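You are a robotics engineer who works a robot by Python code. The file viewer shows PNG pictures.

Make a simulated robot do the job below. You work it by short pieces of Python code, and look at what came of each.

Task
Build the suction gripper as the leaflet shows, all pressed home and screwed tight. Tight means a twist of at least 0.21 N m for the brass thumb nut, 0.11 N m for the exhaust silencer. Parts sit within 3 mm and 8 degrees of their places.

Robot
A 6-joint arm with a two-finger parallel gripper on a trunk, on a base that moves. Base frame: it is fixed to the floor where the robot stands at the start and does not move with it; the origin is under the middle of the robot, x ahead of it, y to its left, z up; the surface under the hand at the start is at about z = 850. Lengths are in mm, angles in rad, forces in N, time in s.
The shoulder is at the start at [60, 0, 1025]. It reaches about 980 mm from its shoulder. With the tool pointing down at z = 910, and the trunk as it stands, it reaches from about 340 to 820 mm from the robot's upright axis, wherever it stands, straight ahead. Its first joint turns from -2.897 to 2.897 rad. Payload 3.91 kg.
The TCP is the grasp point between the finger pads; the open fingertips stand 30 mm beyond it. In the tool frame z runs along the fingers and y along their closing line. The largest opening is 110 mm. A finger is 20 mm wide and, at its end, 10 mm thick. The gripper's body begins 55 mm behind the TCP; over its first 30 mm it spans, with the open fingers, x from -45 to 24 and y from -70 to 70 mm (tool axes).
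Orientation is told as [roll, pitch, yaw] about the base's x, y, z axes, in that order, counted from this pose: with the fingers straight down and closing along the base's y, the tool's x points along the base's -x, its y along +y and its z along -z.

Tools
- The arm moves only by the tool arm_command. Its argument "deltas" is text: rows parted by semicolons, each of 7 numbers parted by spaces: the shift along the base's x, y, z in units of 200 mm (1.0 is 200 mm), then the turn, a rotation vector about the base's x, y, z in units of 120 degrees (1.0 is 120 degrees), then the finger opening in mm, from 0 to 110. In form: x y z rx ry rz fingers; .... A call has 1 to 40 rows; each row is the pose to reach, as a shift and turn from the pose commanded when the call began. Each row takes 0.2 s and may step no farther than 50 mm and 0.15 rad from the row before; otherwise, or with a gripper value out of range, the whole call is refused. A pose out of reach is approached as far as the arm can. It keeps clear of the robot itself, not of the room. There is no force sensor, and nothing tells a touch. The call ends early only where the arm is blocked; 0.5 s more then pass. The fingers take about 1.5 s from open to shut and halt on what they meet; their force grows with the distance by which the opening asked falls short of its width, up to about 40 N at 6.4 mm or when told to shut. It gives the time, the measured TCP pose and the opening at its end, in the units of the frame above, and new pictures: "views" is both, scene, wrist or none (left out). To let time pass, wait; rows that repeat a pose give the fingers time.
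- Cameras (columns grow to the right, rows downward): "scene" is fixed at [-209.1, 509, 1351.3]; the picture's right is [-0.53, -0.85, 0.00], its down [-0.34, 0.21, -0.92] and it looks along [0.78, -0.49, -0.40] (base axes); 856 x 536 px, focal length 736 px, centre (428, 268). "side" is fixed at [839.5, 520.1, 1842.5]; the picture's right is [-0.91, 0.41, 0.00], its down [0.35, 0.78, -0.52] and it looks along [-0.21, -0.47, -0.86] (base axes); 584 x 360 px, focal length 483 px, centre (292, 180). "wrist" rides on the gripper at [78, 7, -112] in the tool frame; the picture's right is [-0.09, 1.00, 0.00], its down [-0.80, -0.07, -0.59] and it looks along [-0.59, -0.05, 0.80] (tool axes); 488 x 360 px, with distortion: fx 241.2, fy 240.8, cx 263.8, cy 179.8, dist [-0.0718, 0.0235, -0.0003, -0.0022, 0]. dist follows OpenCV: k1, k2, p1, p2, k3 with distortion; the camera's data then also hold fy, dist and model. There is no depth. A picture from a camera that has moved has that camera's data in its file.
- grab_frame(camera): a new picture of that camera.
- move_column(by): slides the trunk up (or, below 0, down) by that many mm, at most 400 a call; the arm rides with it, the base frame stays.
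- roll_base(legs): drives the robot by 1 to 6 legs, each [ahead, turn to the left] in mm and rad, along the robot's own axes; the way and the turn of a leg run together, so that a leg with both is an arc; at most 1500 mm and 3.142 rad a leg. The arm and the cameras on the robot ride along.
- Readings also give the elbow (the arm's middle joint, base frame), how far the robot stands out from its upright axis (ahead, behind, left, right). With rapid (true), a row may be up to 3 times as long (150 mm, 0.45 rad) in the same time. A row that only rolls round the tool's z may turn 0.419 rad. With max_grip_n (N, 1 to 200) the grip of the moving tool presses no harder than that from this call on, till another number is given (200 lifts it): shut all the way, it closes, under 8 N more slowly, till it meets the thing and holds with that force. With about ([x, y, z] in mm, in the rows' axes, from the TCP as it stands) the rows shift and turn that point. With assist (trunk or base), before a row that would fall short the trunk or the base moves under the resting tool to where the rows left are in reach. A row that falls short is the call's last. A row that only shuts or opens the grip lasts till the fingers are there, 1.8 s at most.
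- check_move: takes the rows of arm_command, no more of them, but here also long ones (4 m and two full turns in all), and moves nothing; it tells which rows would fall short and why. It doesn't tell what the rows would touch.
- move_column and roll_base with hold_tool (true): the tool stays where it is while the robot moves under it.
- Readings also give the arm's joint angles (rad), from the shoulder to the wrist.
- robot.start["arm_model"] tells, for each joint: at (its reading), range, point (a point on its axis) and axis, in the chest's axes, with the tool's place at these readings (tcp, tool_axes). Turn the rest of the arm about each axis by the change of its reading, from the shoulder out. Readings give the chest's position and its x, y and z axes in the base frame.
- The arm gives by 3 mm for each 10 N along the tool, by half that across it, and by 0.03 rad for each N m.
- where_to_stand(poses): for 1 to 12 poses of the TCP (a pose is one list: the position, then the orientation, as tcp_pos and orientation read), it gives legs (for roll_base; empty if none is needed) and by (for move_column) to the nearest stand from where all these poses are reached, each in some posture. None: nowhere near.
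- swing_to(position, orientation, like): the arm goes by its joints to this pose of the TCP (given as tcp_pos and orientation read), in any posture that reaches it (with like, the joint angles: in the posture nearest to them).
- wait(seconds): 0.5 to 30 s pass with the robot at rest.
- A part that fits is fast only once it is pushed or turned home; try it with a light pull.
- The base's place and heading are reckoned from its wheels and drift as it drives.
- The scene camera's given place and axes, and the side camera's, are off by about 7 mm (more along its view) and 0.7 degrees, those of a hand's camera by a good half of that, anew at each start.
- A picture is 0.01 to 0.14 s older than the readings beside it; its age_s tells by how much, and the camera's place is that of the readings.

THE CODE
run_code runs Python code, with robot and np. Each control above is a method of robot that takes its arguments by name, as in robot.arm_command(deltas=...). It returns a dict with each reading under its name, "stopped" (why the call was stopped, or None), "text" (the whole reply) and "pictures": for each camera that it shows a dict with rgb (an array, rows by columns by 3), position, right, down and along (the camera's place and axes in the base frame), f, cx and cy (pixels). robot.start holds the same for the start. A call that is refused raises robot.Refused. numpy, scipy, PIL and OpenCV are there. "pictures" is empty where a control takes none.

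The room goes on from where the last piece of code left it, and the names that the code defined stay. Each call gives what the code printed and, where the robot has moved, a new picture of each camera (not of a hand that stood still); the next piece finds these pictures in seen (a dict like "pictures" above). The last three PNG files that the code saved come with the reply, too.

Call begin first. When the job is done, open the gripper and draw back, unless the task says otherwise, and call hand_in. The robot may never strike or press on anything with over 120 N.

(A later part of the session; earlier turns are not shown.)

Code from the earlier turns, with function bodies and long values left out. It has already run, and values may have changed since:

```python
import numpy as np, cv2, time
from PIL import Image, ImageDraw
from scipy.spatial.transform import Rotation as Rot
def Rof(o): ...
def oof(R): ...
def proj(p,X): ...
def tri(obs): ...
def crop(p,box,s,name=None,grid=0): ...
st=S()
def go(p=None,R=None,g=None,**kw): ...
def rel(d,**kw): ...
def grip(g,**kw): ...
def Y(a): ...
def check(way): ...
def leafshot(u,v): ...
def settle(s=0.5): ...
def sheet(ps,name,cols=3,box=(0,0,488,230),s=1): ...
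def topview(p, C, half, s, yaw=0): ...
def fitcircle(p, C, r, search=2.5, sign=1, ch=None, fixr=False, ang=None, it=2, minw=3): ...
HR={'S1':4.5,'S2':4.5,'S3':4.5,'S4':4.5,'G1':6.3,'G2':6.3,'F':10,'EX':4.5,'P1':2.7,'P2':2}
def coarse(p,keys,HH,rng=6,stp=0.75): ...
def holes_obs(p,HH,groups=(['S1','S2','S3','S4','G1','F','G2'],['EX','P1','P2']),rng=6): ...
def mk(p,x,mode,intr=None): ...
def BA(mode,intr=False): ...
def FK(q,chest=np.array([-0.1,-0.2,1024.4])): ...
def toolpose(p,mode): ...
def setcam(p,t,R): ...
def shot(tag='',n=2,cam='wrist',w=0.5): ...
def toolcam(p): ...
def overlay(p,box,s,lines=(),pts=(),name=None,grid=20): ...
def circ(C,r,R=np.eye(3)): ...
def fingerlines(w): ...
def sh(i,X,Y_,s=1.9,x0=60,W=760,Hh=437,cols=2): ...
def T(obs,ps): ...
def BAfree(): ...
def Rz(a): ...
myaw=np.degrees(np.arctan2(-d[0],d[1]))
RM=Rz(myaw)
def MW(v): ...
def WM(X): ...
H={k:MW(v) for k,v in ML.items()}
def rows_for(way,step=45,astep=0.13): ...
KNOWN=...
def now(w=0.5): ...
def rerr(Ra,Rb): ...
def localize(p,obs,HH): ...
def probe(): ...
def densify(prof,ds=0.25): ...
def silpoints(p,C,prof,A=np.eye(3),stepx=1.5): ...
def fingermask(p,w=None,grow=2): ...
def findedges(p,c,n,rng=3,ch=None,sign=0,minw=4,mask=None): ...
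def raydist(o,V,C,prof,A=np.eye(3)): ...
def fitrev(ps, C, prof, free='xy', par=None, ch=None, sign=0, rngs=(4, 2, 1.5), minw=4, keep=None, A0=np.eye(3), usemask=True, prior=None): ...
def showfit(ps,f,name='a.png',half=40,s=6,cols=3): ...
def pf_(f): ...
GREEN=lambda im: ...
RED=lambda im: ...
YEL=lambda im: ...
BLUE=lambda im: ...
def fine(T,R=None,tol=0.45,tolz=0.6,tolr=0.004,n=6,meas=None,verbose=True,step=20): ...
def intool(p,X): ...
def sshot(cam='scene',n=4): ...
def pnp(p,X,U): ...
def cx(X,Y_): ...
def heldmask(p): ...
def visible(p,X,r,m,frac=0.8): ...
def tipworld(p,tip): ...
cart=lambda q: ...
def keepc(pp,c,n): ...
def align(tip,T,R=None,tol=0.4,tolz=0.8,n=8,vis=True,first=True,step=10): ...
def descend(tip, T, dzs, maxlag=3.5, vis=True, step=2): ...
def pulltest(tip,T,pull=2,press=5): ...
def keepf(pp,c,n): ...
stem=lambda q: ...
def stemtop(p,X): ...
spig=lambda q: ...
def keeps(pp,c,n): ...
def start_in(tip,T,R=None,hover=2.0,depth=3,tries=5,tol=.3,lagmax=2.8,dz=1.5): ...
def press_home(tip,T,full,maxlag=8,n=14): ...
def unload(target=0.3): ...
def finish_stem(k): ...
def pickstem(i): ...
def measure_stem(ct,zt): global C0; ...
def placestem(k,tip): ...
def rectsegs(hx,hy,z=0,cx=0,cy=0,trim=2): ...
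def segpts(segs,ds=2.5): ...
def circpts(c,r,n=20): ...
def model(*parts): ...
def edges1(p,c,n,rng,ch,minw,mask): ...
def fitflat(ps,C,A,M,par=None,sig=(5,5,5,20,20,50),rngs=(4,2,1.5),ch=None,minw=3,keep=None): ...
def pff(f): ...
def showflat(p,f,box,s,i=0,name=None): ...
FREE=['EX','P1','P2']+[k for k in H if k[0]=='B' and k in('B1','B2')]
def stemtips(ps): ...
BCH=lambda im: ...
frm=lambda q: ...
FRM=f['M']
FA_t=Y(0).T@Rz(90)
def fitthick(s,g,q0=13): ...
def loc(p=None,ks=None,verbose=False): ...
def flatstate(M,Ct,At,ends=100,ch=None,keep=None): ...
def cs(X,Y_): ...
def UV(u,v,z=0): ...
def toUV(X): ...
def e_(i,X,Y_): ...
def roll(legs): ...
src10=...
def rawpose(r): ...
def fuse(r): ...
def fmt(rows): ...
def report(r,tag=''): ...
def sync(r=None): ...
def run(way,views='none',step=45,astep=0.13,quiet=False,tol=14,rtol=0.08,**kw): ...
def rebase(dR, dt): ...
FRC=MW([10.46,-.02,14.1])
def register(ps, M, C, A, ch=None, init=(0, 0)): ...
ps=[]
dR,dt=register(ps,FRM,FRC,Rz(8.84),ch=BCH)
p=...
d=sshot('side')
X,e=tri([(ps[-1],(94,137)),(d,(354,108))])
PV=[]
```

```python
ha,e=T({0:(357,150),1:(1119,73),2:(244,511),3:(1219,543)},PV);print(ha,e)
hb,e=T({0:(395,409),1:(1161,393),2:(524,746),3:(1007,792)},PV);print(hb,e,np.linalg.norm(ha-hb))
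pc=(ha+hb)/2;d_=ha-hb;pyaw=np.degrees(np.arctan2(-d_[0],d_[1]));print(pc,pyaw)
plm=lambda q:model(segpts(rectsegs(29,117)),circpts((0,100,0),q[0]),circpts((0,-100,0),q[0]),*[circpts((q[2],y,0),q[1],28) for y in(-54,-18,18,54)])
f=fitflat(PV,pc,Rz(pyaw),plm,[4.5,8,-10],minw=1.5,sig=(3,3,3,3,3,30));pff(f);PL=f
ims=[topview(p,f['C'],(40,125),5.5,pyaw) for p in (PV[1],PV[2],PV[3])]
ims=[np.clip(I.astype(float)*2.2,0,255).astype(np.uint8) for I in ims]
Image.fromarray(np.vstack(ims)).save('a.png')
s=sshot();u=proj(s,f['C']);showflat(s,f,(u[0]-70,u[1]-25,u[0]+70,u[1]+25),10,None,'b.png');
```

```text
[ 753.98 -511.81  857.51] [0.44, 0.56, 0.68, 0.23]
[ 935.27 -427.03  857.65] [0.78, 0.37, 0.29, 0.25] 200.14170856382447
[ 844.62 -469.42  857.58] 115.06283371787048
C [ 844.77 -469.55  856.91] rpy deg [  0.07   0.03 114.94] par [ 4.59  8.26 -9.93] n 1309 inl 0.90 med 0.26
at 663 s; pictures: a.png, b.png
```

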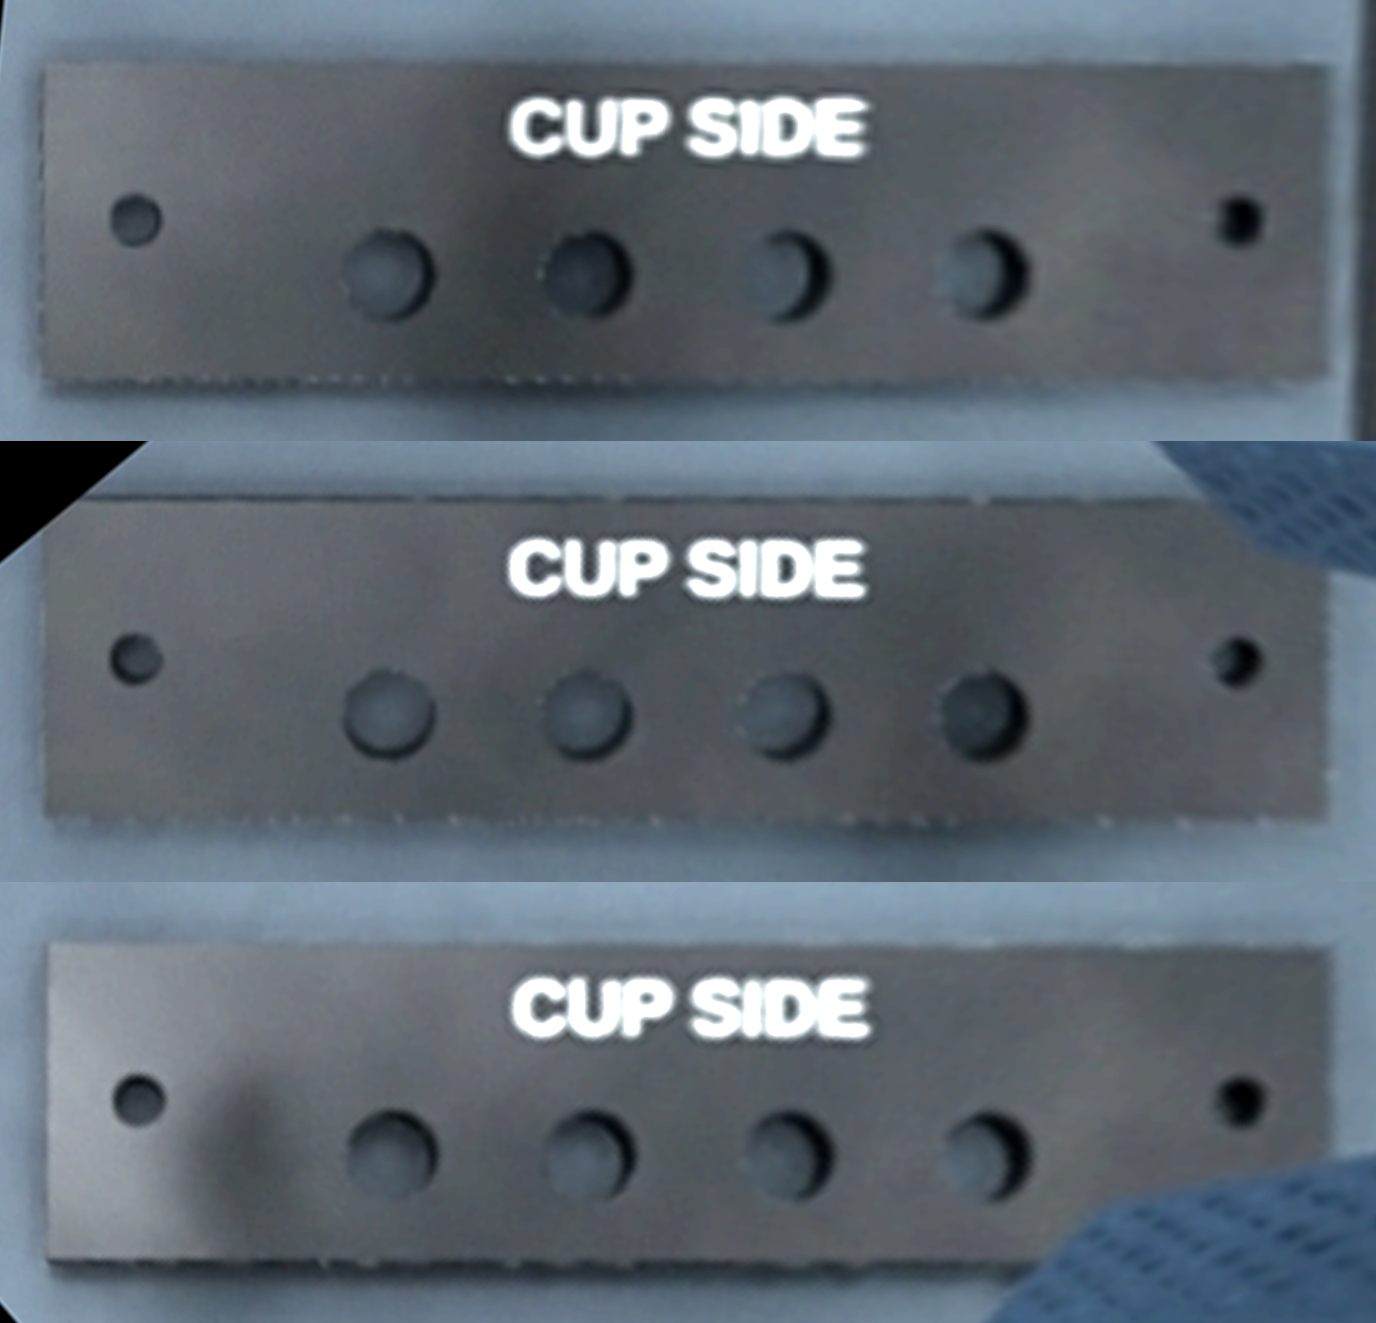

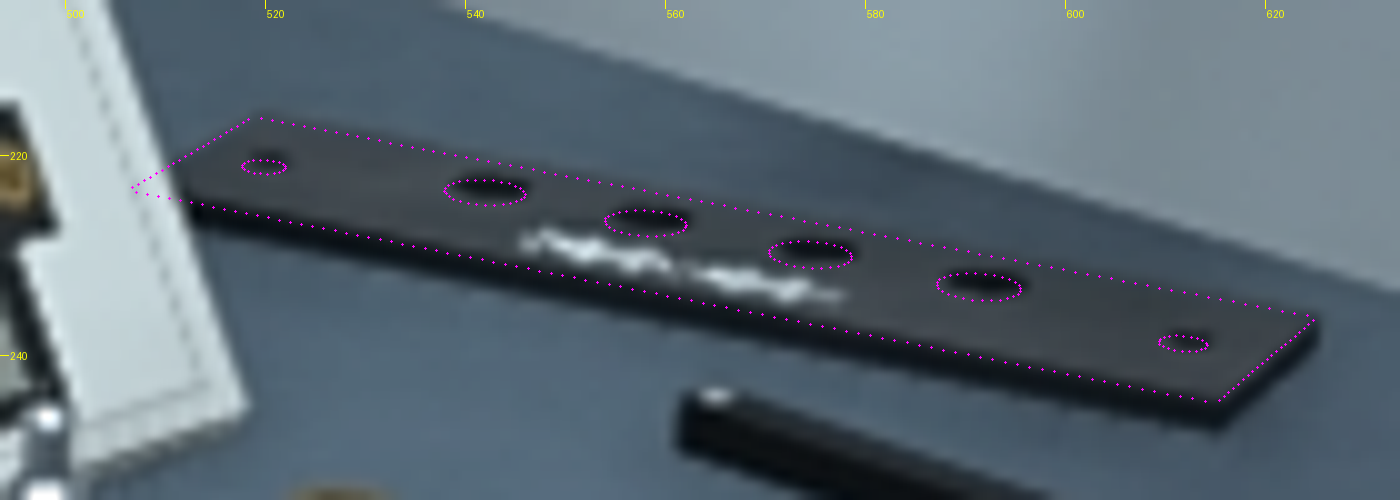

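```python
PLM=PL['M'];c=PL['C'];pyaw=114.94
go([c[0],c[1],970],Y(pyaw-90),72)
fine([c[0],c[1],905],tol=.7,tolz=1,tolr=.004,n=5)
p=shot(n=3)
g=fitflat([p],c,Rz(pyaw),PLM,sig=(3,3,1,2,2,20),minw=1.5,rngs=(3,2,1.5));pff(g);c2=g['C']
fine([c2[0],c2[1],886],tol=.7,tolz=.6,tolr=.004,n=5,step=6)
for i in range(7):
    rel([0,0,-1.2],quiet=True);t,R_=now();print(t,t[2]-st.p[2],rerr(R_,st.R)*1000)
    if t[2]-st.p[2]>2.0: break
p=shot(n=3)
g=fitflat([p],c2,Rz(pyaw),PLM,sig=(3,3,3,2,2,20),minw=1.5,rngs=(3,2,1.5));pff(g);print(intool(p,g['C']))
showflat(p,g,(130,0,400,230),5,0,'a.png');
```

```text
t 664.6 tcp [ 843.8 -470.   970. ] yaw 24.9 g 71.9 err [-1.  -0.5 -0. ] rerr [ 5.  0. -1.] 
fine 4 at [ 845.12 -469.44  905.11] err [0.34 0.1  0.11] rot [-0.6 -1.8  0.9]
C [ 844.51 -468.99  857.13] rpy deg [  0.01   0.   114.94] par [] n 226 inl 0.98 med 0.20
fine 5 at [ 844.51 -470.47  887.28] err [-0.01 -1.49  1.28] rot [-0.9 -3.  -1.1]
[ 843.74 -470.46  885.09] 0.29461376129643213 [-0.63 -1.84 -1.09]
[ 844.46 -470.35  884.25] 0.6546943712716029 [-0.63 -1.84 -1.09]
[ 844.15 -470.17  883.67] 1.2739628972100263 [-0.63 -1.84 -1.09]
[ 844.11 -469.24  883.02] 1.822972756047875 [-0.78 -2.44  0.15]
[ 844.18 -469.1   881.26] 1.2601301638482028 [-0.63 -1.84  0.15]
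[ 844.37 -469.    878.86] 0.05501761178641118 [-0.78 -2.44  0.15]
[ 844.48 -469.67  879.14] 1.5386384331994805 [ 1.36 -3.85 -2.39]
C [ 844.74 -469.07  857.52] rpy deg [  0.01   0.   114.76] par [] n 183 inl 0.95 med 0.25
[-0.4   0.44 21.62]
at 686 s; pictures: scene, wrist, side, a.png
```

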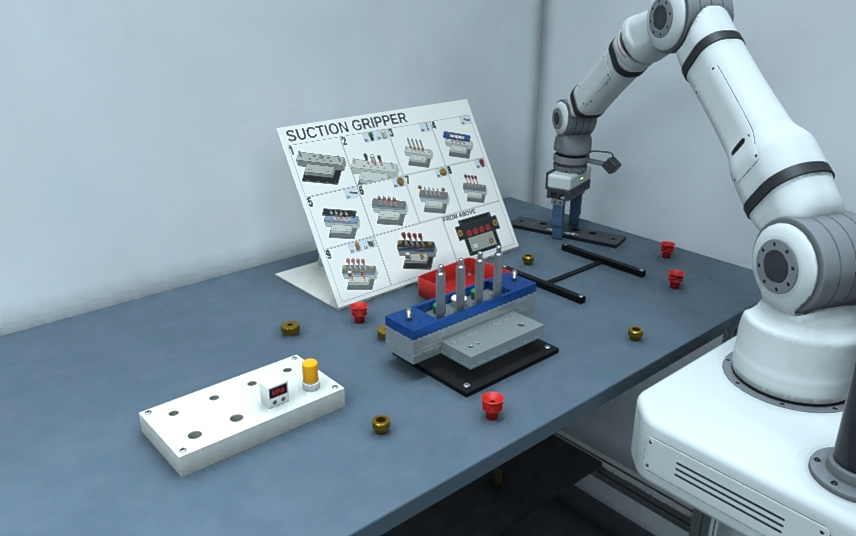

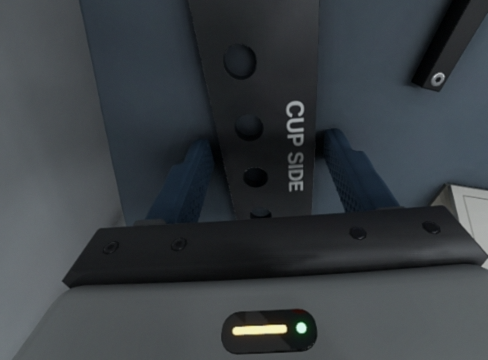

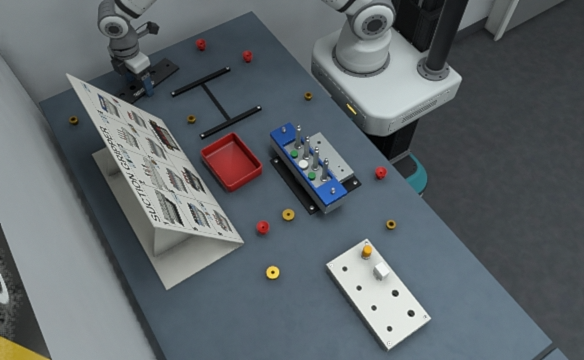

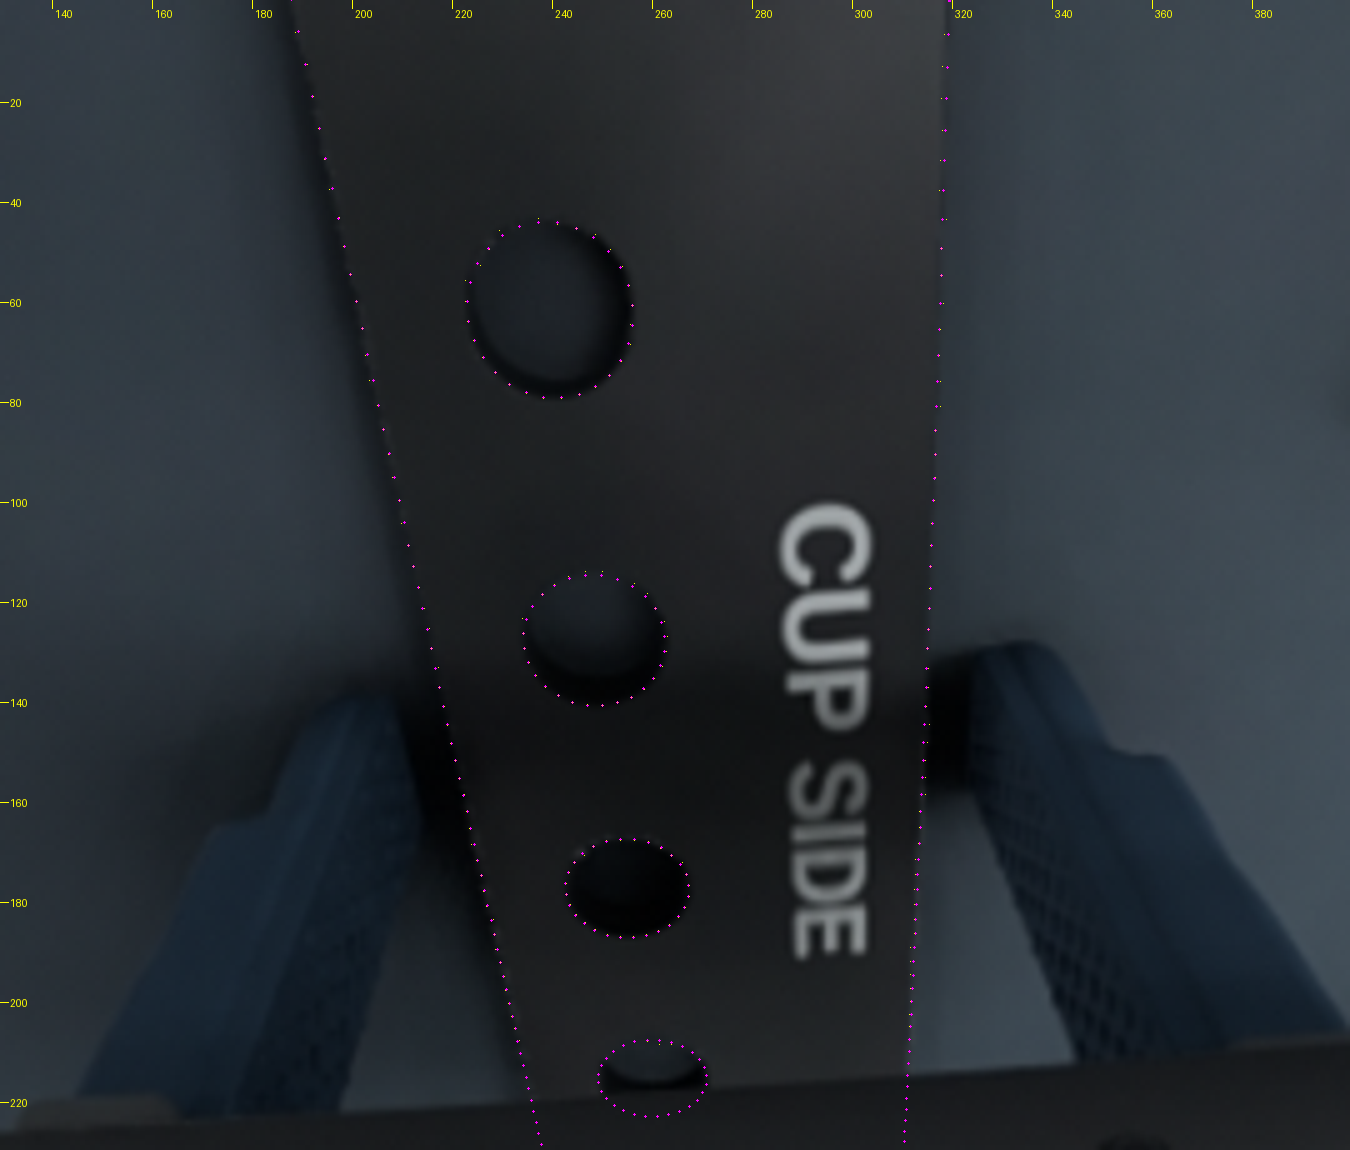

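```python
for i in range(2):
    rel([0,0,-1.2],quiet=True);t,R_=now();print(t,t[2]-st.p[2],rerr(R_,st.R)*1000)
    p=shot(n=2);g=fitflat([p],c2,Rz(pyaw),PLM,sig=(3,3,3,2,2,20),minw=1.5,rngs=(2,1.5));print(intool(p,g['C']))
    if t[2]-st.p[2]>2.6: break
s=sshot();u=proj(s,t-[0,0,25]);crop(s,(u[0]-30,u[1]-20,u[0]+30,u[1]+20),18,'a.png');
```

```text
[ 844.13 -469.49  879.21] 2.810580517123185 [ 1.62 -2.75 -2.39]
[-0.4   0.47 21.61]
at 688 s; pictures: scene, wrist, side, a.png
```

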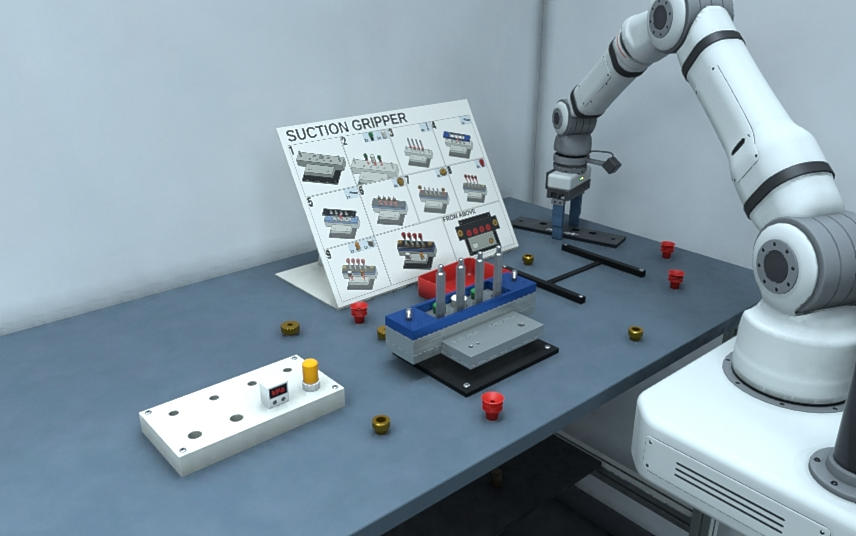

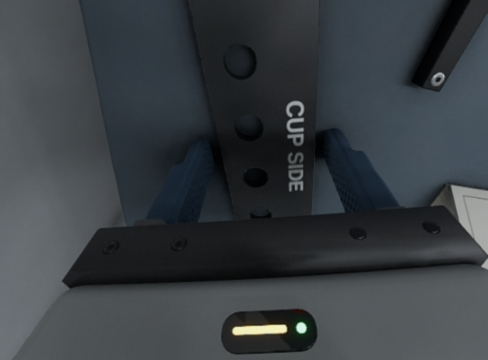

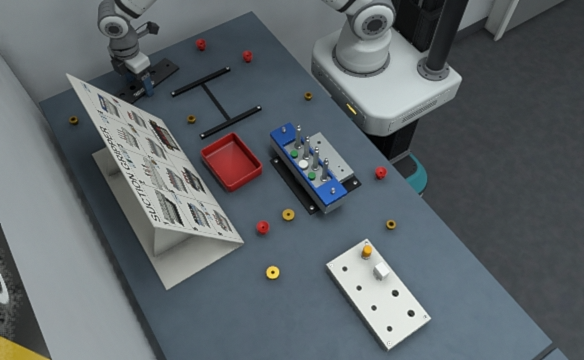

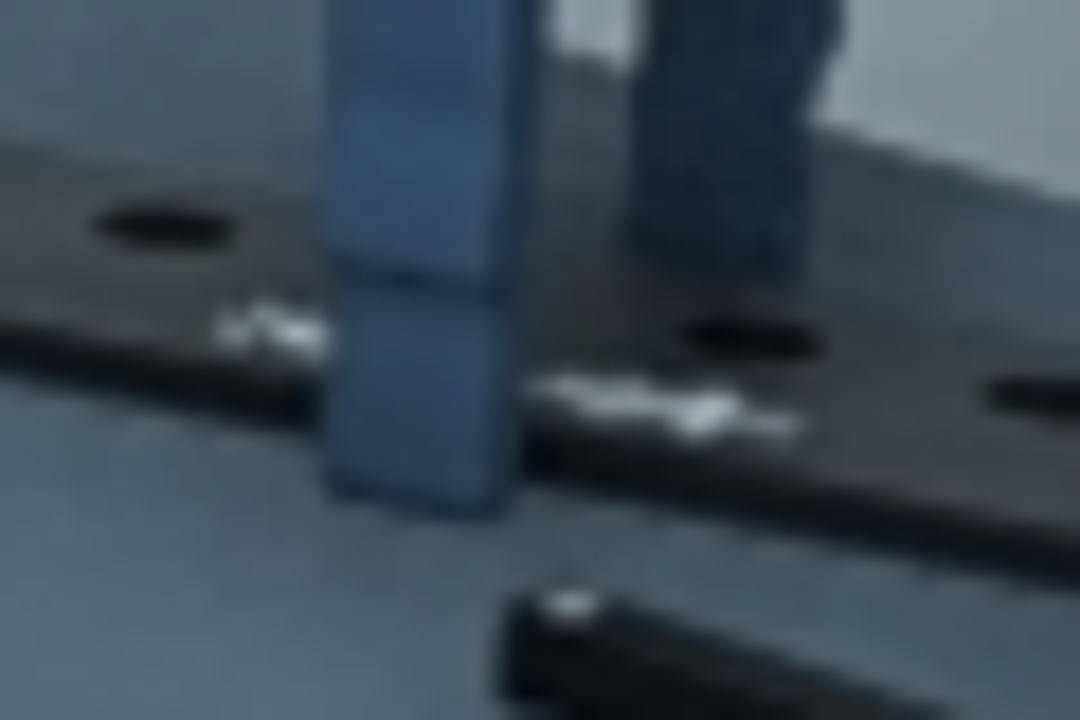

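```python
def plate_t(sig=(3,3,3,2,2,20),C=None,A=None):
    p=shot(n=3);g=fitflat([p],c2 if C is None else tipworld(p,C),Rz(pyaw) if A is None else p['R']@A,PLM,sig=sig,minw=1.5,rngs=(2.5,1.5));v=intool(p,g['C']);print(v,'lag',p['t'][2]-st.p[2],g['inl'],'pitch in hand',np.degrees(Rot.from_matrix(FA_t.T@p['R'].T@g['A']).as_rotvec()));return v,g,p
rel([0,0,3.3],quiet=True)
for i in range(6):
    v,g,p=plate_t()
    if 22.2<v[2]<23.1: break
    rel([0,0,0.8*(22.65-v[2])],quiet=True)
grip(0,quiet=True);v,g,p=plate_t();print(p['g'])
rel([0,0,6],step=2,quiet=True);v,g,p=plate_t((3,3,3,10,10,20),v,FA_t)
rel([0,0,25],step=6,quiet=True);v,g,p=plate_t((3,3,3,10,10,20),v,FA_t)
```

```text
[ 0.42  1.5  23.42] lag 1.2018846136879802 0.9473684210526315 pitch in hand [ 0.12 -0.1  -0.08]
[ 0.37  1.18 22.7 ] lag 1.2353089936084416 0.9523809523809523 pitch in hand [ 0.12 -0.1  -0.08]
[ 0.43 -0.03 22.59] lag 0.7200515494987485 0.975 pitch in hand [ 0.06 -0.   -0.08]
57.6
[ 0.42 -0.06 22.74] lag 1.1870583332381557 0.9634146341463414 pitch in hand [ 0.17  0.12 -0.11]
[ 0.52  0.01 22.56] lag 0.4240176005948797 0.950920245398773 pitch in hand [ 0.28  0.16 -0.04]
at 695 s; pictures: scene, wrist, side
```

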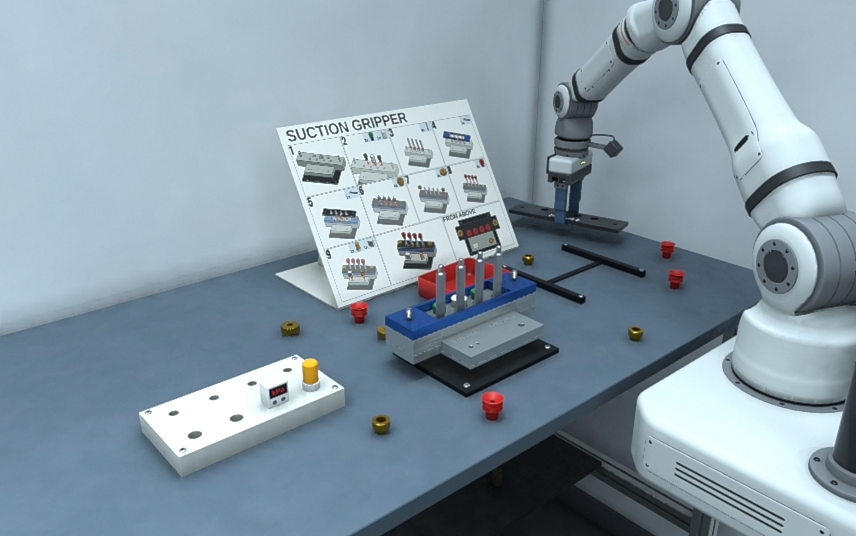

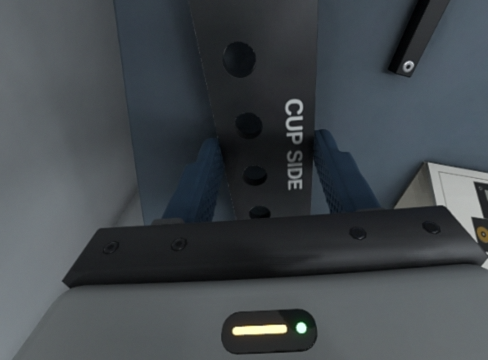

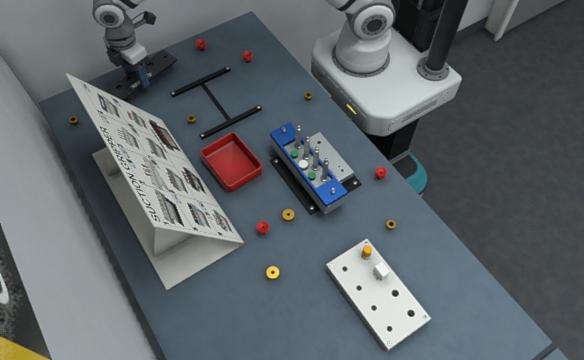

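```python
PC_t=np.array([.45,0,22.65])
go([st.p[0],st.p[1],960],step=12,quiet=True)
go(UV(600,-500,1010),step=20,quiet=True);go(UV(570,-420,1060),step=20,quiet=True)
go(R=Y(myaw-90),astep=0.08,quiet=True)
v,g,p=plate_t((3,3,3,10,10,20),PC_t,FA_t)
go(MW([10,0,150]),step=20);go(MW([10,0,122]),step=8)
USEG=[]
p=loc(shot(n=3),verbose=True);s=sshot()
g=fitflat([p,s],tipworld(p,PC_t),p['R']@FA_t,PLM,sig=(2,2,2,15,5,10),rngs=(2.5,1.5),minw=1.5);pff(g);print(intool(p,g['C']),WM(g['C']))
u=proj(s,g['C']);showflat(s,g,(u[0]-90,u[1]-40,u[0]+80,u[1]+90),8.5,1,'b.png');showflat(p,g,(130,0,400,230),4,0,'a.png');
```

```text
[ 0.35  0.03 23.24] lag 0.49990319568951236 0.963855421686747 pitch in hand [ 0.33 -0.03  0.01]
 t 708.2 tcp [ 556.8  -20.  1062.8] yaw -81.0 g 57.6 err [ 2.9 -0.9  1. ] rerr [3. 1. 2.] 
 t 709.3 tcp [ 553.2  -21.7 1034.9] yaw -81.0 g 57.6 err [-0.8 -2.7  1.1] rerr [3. 1. 2.] 
loc ['P1', 'P2', 'B1'] [ 0.25  0.24  0.01  0.03 -0.12 -0.05] 0.07458579729900125
C [ 552.98  -20.58 1012.85] rpy deg [0.26 0.04 8.84] par [] n 524 inl 0.88 med 0.23
[ 0.55  0.14 22.07] [  8.81  -1.35 101.05]
at 710 s; pictures: scene, wrist, side, b.png, a.png
```

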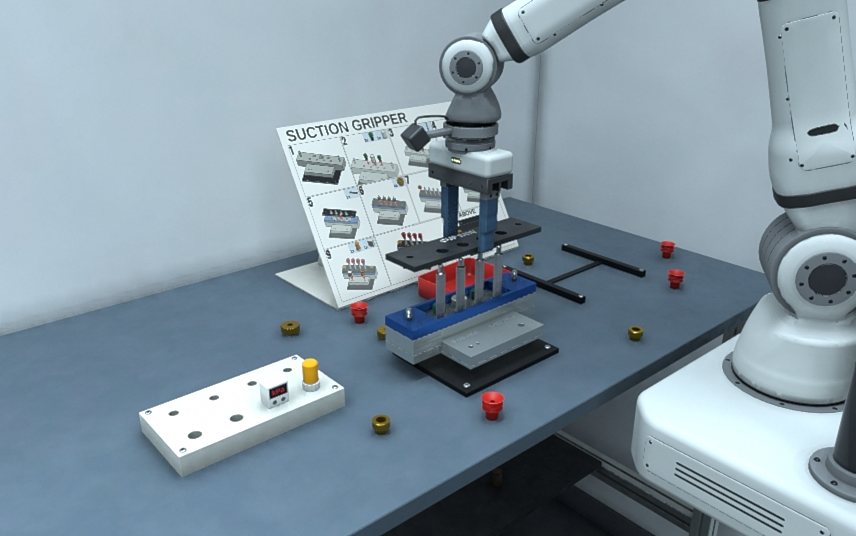

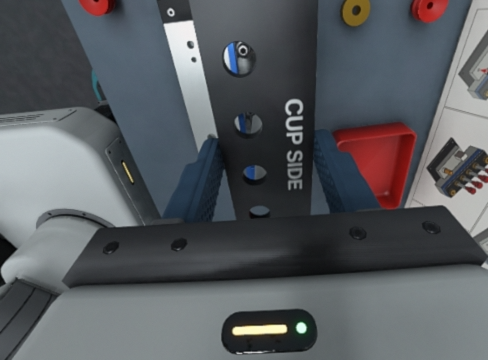

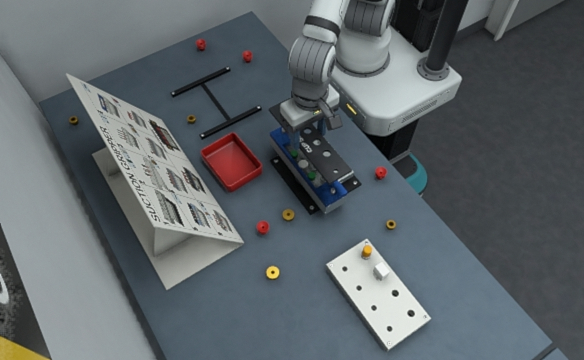

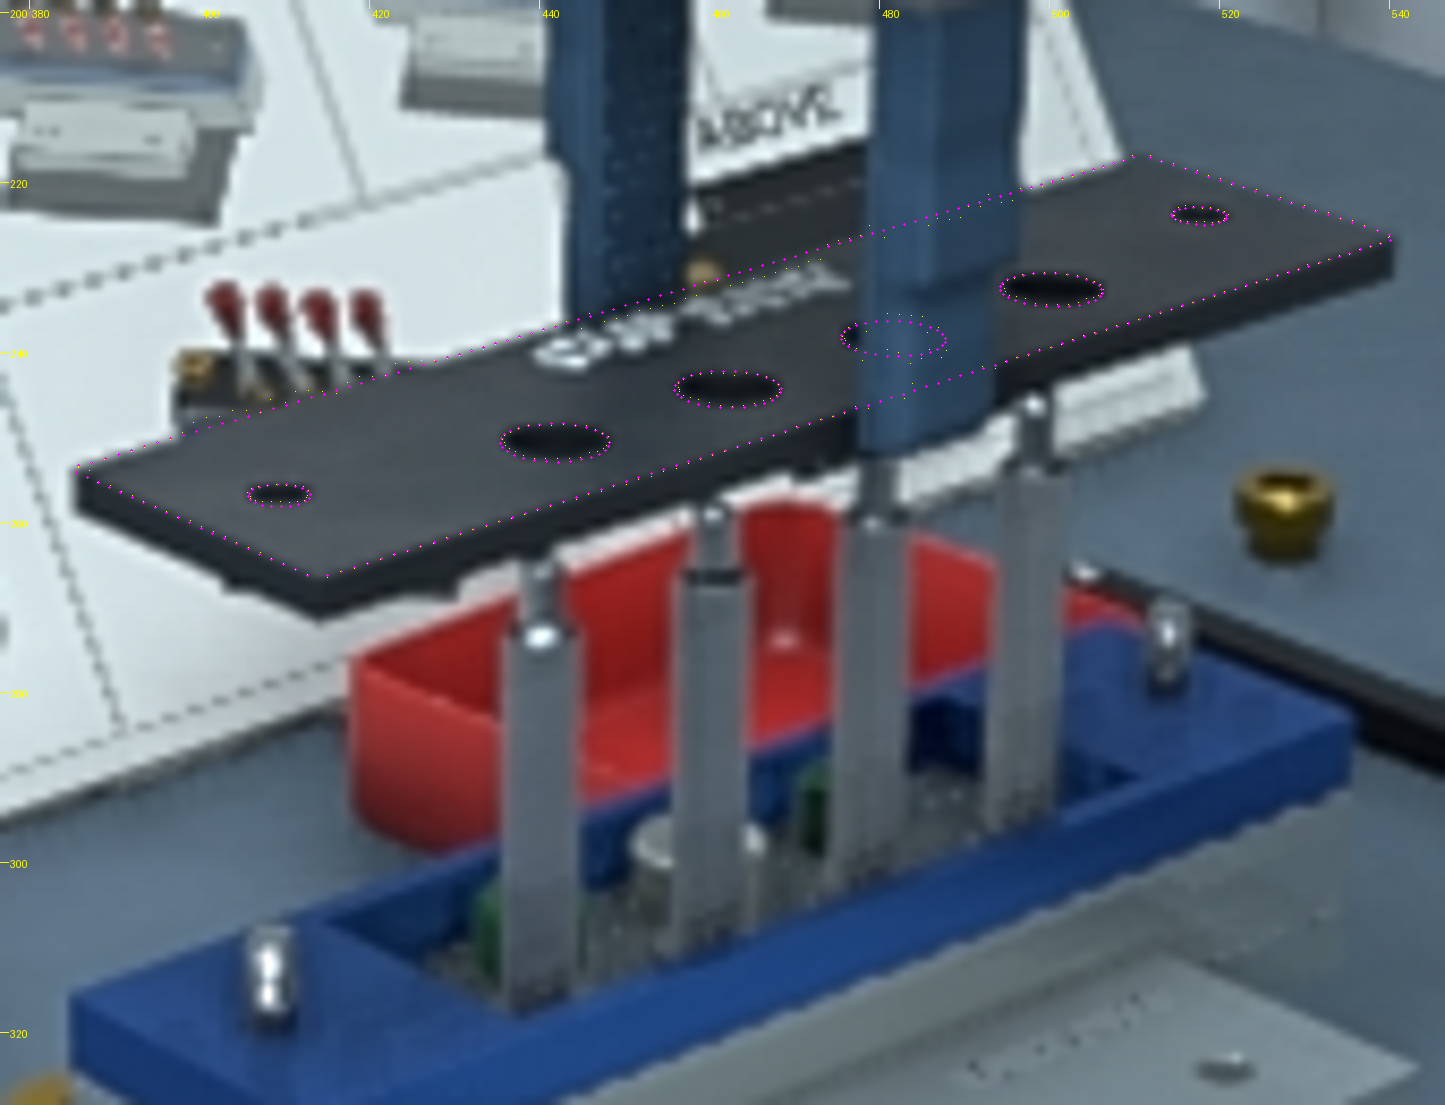

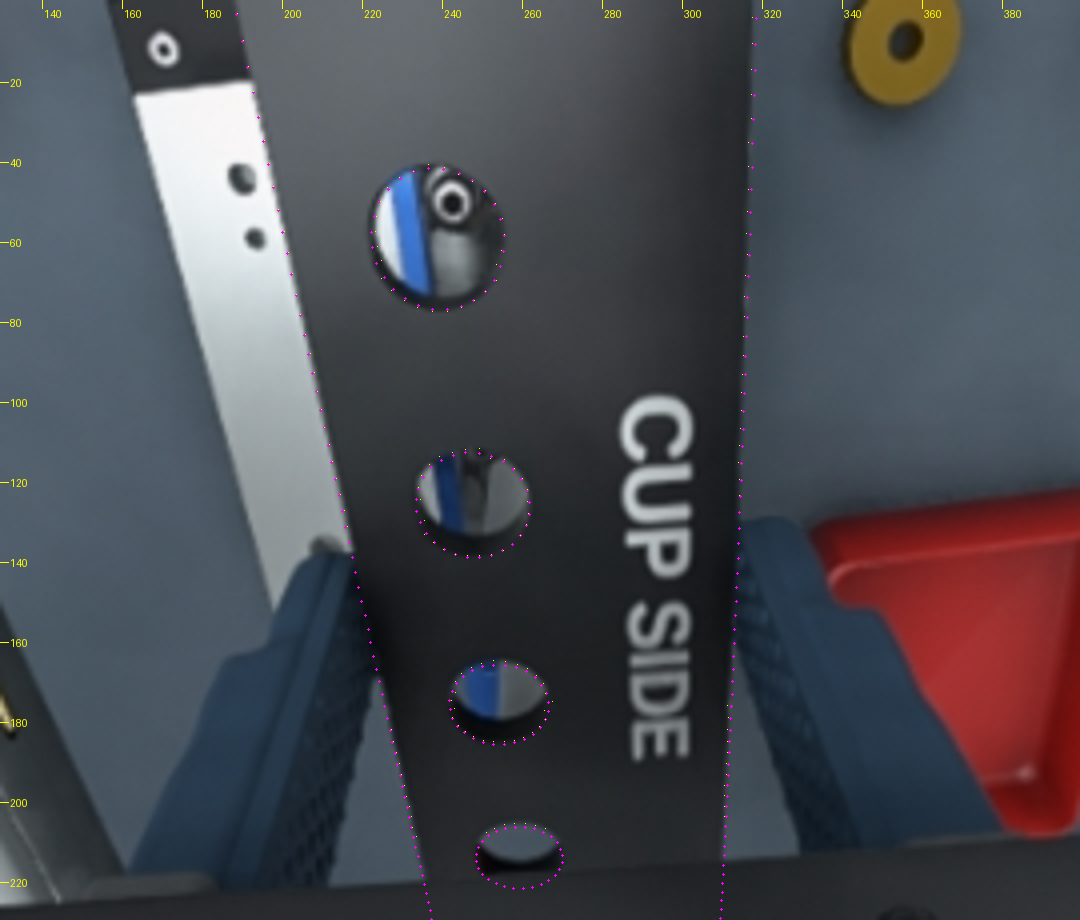

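```python
def flatstate(M,Ct,At,ends=100,ch=None,keep=None,minw=1.5):
    p=loc(shot(n=2));s=sshot(n=2)
    g=fitflat([p,s],tipworld(p,Ct),p['R']@At,M,sig=(2,2,2,25,5,10),rngs=(2.5,1.5),ch=ch,keep=keep,minw=minw)
    e=[WM(g['C']+g['A']@[0,y,0]) for y in(ends,-ends)]
    lag=fuse(st.last)[0][2]-st.p[2]
    print('ends',e[0],e[1],'tool',intool(p,g['C']),'lag %.1f inl %.2f'%(lag,g['inl']),len(p['obs']))
    return g,e,lag,p,s
PC_t=np.array([.5,.1,22.4]);tipP=PC_t+[0,0,7]
align(tipP,MW([10,0,87]),Y(myaw-90),tol=.5,step=4)
g,e,lag0,p,s=flatstate(PLM,PC_t,FA_t)
for dz in [4,4,4,3,3,3,5,8,10,7]:
    m=(e[0]+e[1])/2;cor=RM@np.r_[(np.array([10,0])-m[:2])*.5,0]
    rel(cor+[0,0,-dz],quiet=True,step=3)
    g,e,lag,p,s=flatstate(PLM,PC_t,FA_t)
    if abs(e[0][2]-e[1][2])>2.2 or lag-lag0>2.8: print('caught');break
u=proj(s,g['C']);showflat(s,g,(u[0]-90,u[1]-60,u[0]+80,u[1]+60),8.5,1,'b.png');
```

```text
align 2 tip err [ 0.15  0.46 -0.19] rot [2.5 1.7 2.7]
ends [ 10.24 100.39  94.69] [ 10.56 -99.6   93.68] tool [ 0.47  0.25 22.03] lag -0.3 inl 0.90 3
ends [10.13 98.26 90.88] [  10.21 -101.74   89.98] tool [ 0.36  0.08 22.29] lag 0.3 inl 0.91 3
ends [ 9.4  99.56 86.46] [   9.66 -100.44   85.5 ] tool [ 0.38  0.02 22.65] lag 0.3 inl 0.93 3
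ends [ 9.61 99.78 83.87] [   9.9  -100.22   82.93] tool [ 0.46  0.1  22.2 ] lag 1.3 inl 0.92 3
ends [ 10.03 100.02  79.46] [ 10.06 -99.98  78.52] tool [ 0.49 -0.01 22.2 ] lag -0.3 inl 0.92 3
ends [ 10.57 100.19  76.53] [ 10.62 -99.8   75.67] tool [ 0.32 -0.   22.45] lag 0.1 inl 0.91 3
ends [10.33 99.71 72.75] [  10.37 -100.29   71.84] tool [ 0.43  0.04 22.15] lag -1.1 inl 0.88 3
ends [  9.88 100.61  68.01] [ 10.35 -99.39  67.03] tool [ 0.42  0.15 22.43] lag -0.5 inl 0.89 3
ends [ 10.17 100.43  60.28] [ 10.16 -99.57  59.48] tool [ 0.36  0.02 22.45] lag -0.1 inl 0.88 3
ends [ 10.31 100.43  49.84] [ 10.29 -99.57  49.01] tool [ 0.51  0.03 22.42] lag -0.6 inl 0.84 3
ends [10.06 99.68 42.45] [  10.07 -100.32   41.57] tool [ 0.64  0.13 22.26] lag -1.2 inl 0.80 3
at 727 s; pictures: scene, wrist, side, b.png
```

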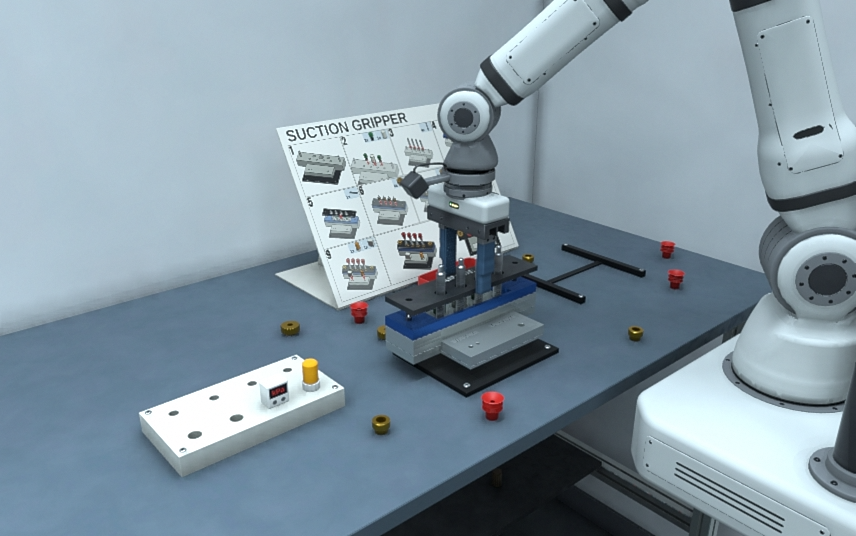

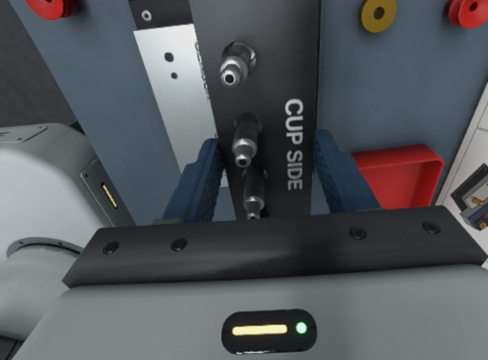

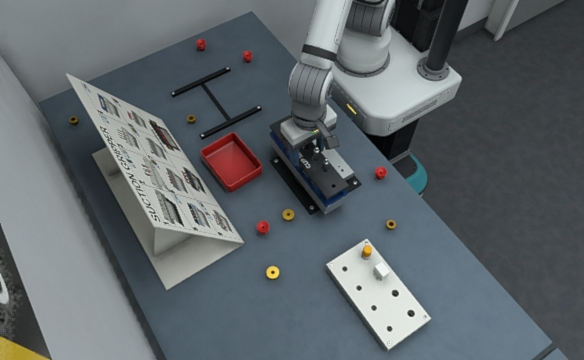

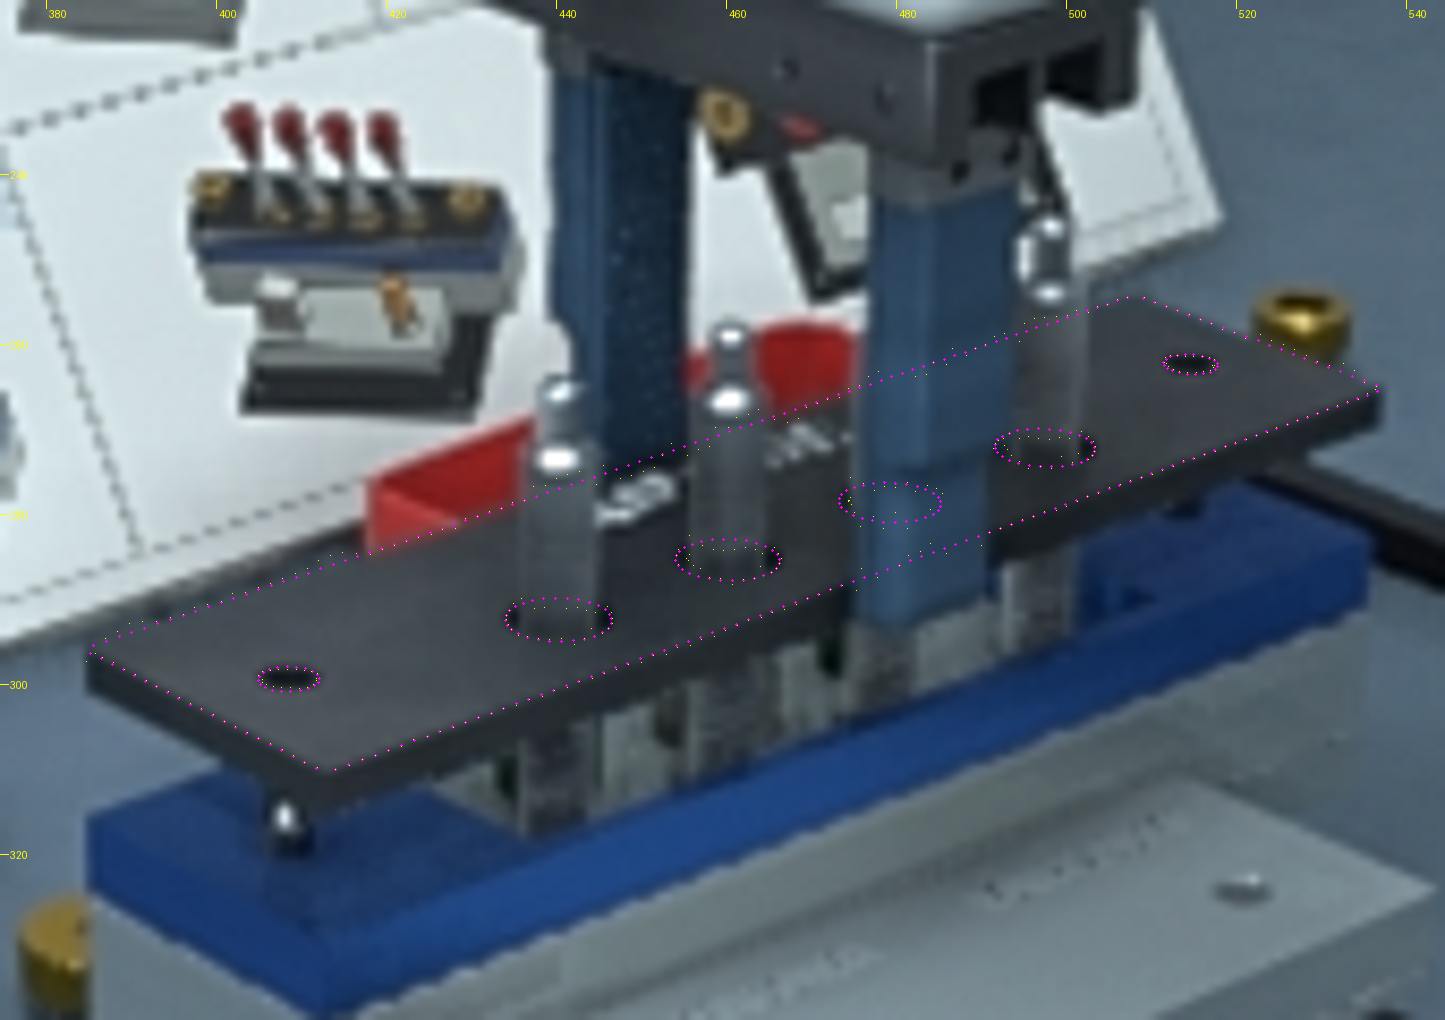

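```python
for dz in [2,1.5,1.5,1.5,1.5,2,3,3,2,2,2,2,2,2]:
    m=(e[0]+e[1])/2;cor=RM@np.r_[(np.array([10,0])-m[:2])*(.5 if m[2]>37 else 0),0]
    rel(cor+[0,0,-dz],quiet=True,step=2)
    g,e,lag,p,s=flatstate(PLM,PC_t,FA_t)
    if abs(e[0][2]-e[1][2])>2.2 or lag>3.0: print('stop');break
u=proj(s,g['C']);showflat(s,g,(u[0]-90,u[1]-60,u[0]+80,u[1]+60),8.5,1,'b.png');
```

```text
ends [10.12 99.89 41.38] [  10.4  -100.11   40.44] tool [ 0.79  0.19 22.49] lag -0.0 inl 0.83 3
ends [10.52 99.86 39.72] [  10.71 -100.14   38.75] tool [ 0.55  0.34 21.97] lag -0.8 inl 0.79 3
ends [  9.89 100.6   38.64] [ 10.13 -99.4   37.73] tool [ 0.58  0.2  22.49] lag 0.4 inl 0.86 3
ends [  9.31 100.19  37.6 ] [  9.76 -99.81  36.58] tool [ 0.82  0.28 22.21] lag 0.4 inl 0.84 3
ends [  9.84 100.32  35.78] [ 10.36 -99.68  34.76] tool [ 0.55  0.21 22.65] lag 0.6 inl 0.81 3
ends [  9.94 100.47  33.72] [ 10.53 -99.52  32.59] tool [ 0.62  0.24 22.63] lag 0.5 inl 0.84 3
ends [ 9.47 99.86 30.41] [  10.13 -100.13   29.26] tool [ 0.69  0.28 22.28] lag -0.5 inl 0.82 3
ends [ 9.61 99.85 27.82] [  10.22 -100.15   26.65] tool [ 0.73  0.28 22.51] lag 0.3 inl 0.85 3
ends [ 9.67 99.59 25.03] [  10.13 -100.41   23.94] tool [ 0.72  0.2  22.54] lag -0.4 inl 0.82 3
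ends [ 9.98 99.84 23.4 ] [  10.56 -100.15   22.19] tool [ 0.66  0.21 22.73] lag 0.2 inl 0.82 3
ends [ 9.41 99.97 21.88] [   9.8  -100.03   21.78] tool [ 0.63  0.17 22.84] lag 1.4 inl 0.75 3
ends [  9.35 100.07  21.9 ] [  9.81 -99.93  21.68] tool [ 0.74  0.19 22.67] lag 2.9 inl 0.76 3
ends [ 9.33 99.99 21.9 ] [   9.8  -100.     21.66] tool [ 0.67  0.19 22.65] lag 5.0 inl 0.75 3
stop
at 741 s; pictures: scene, wrist, side, b.png
```

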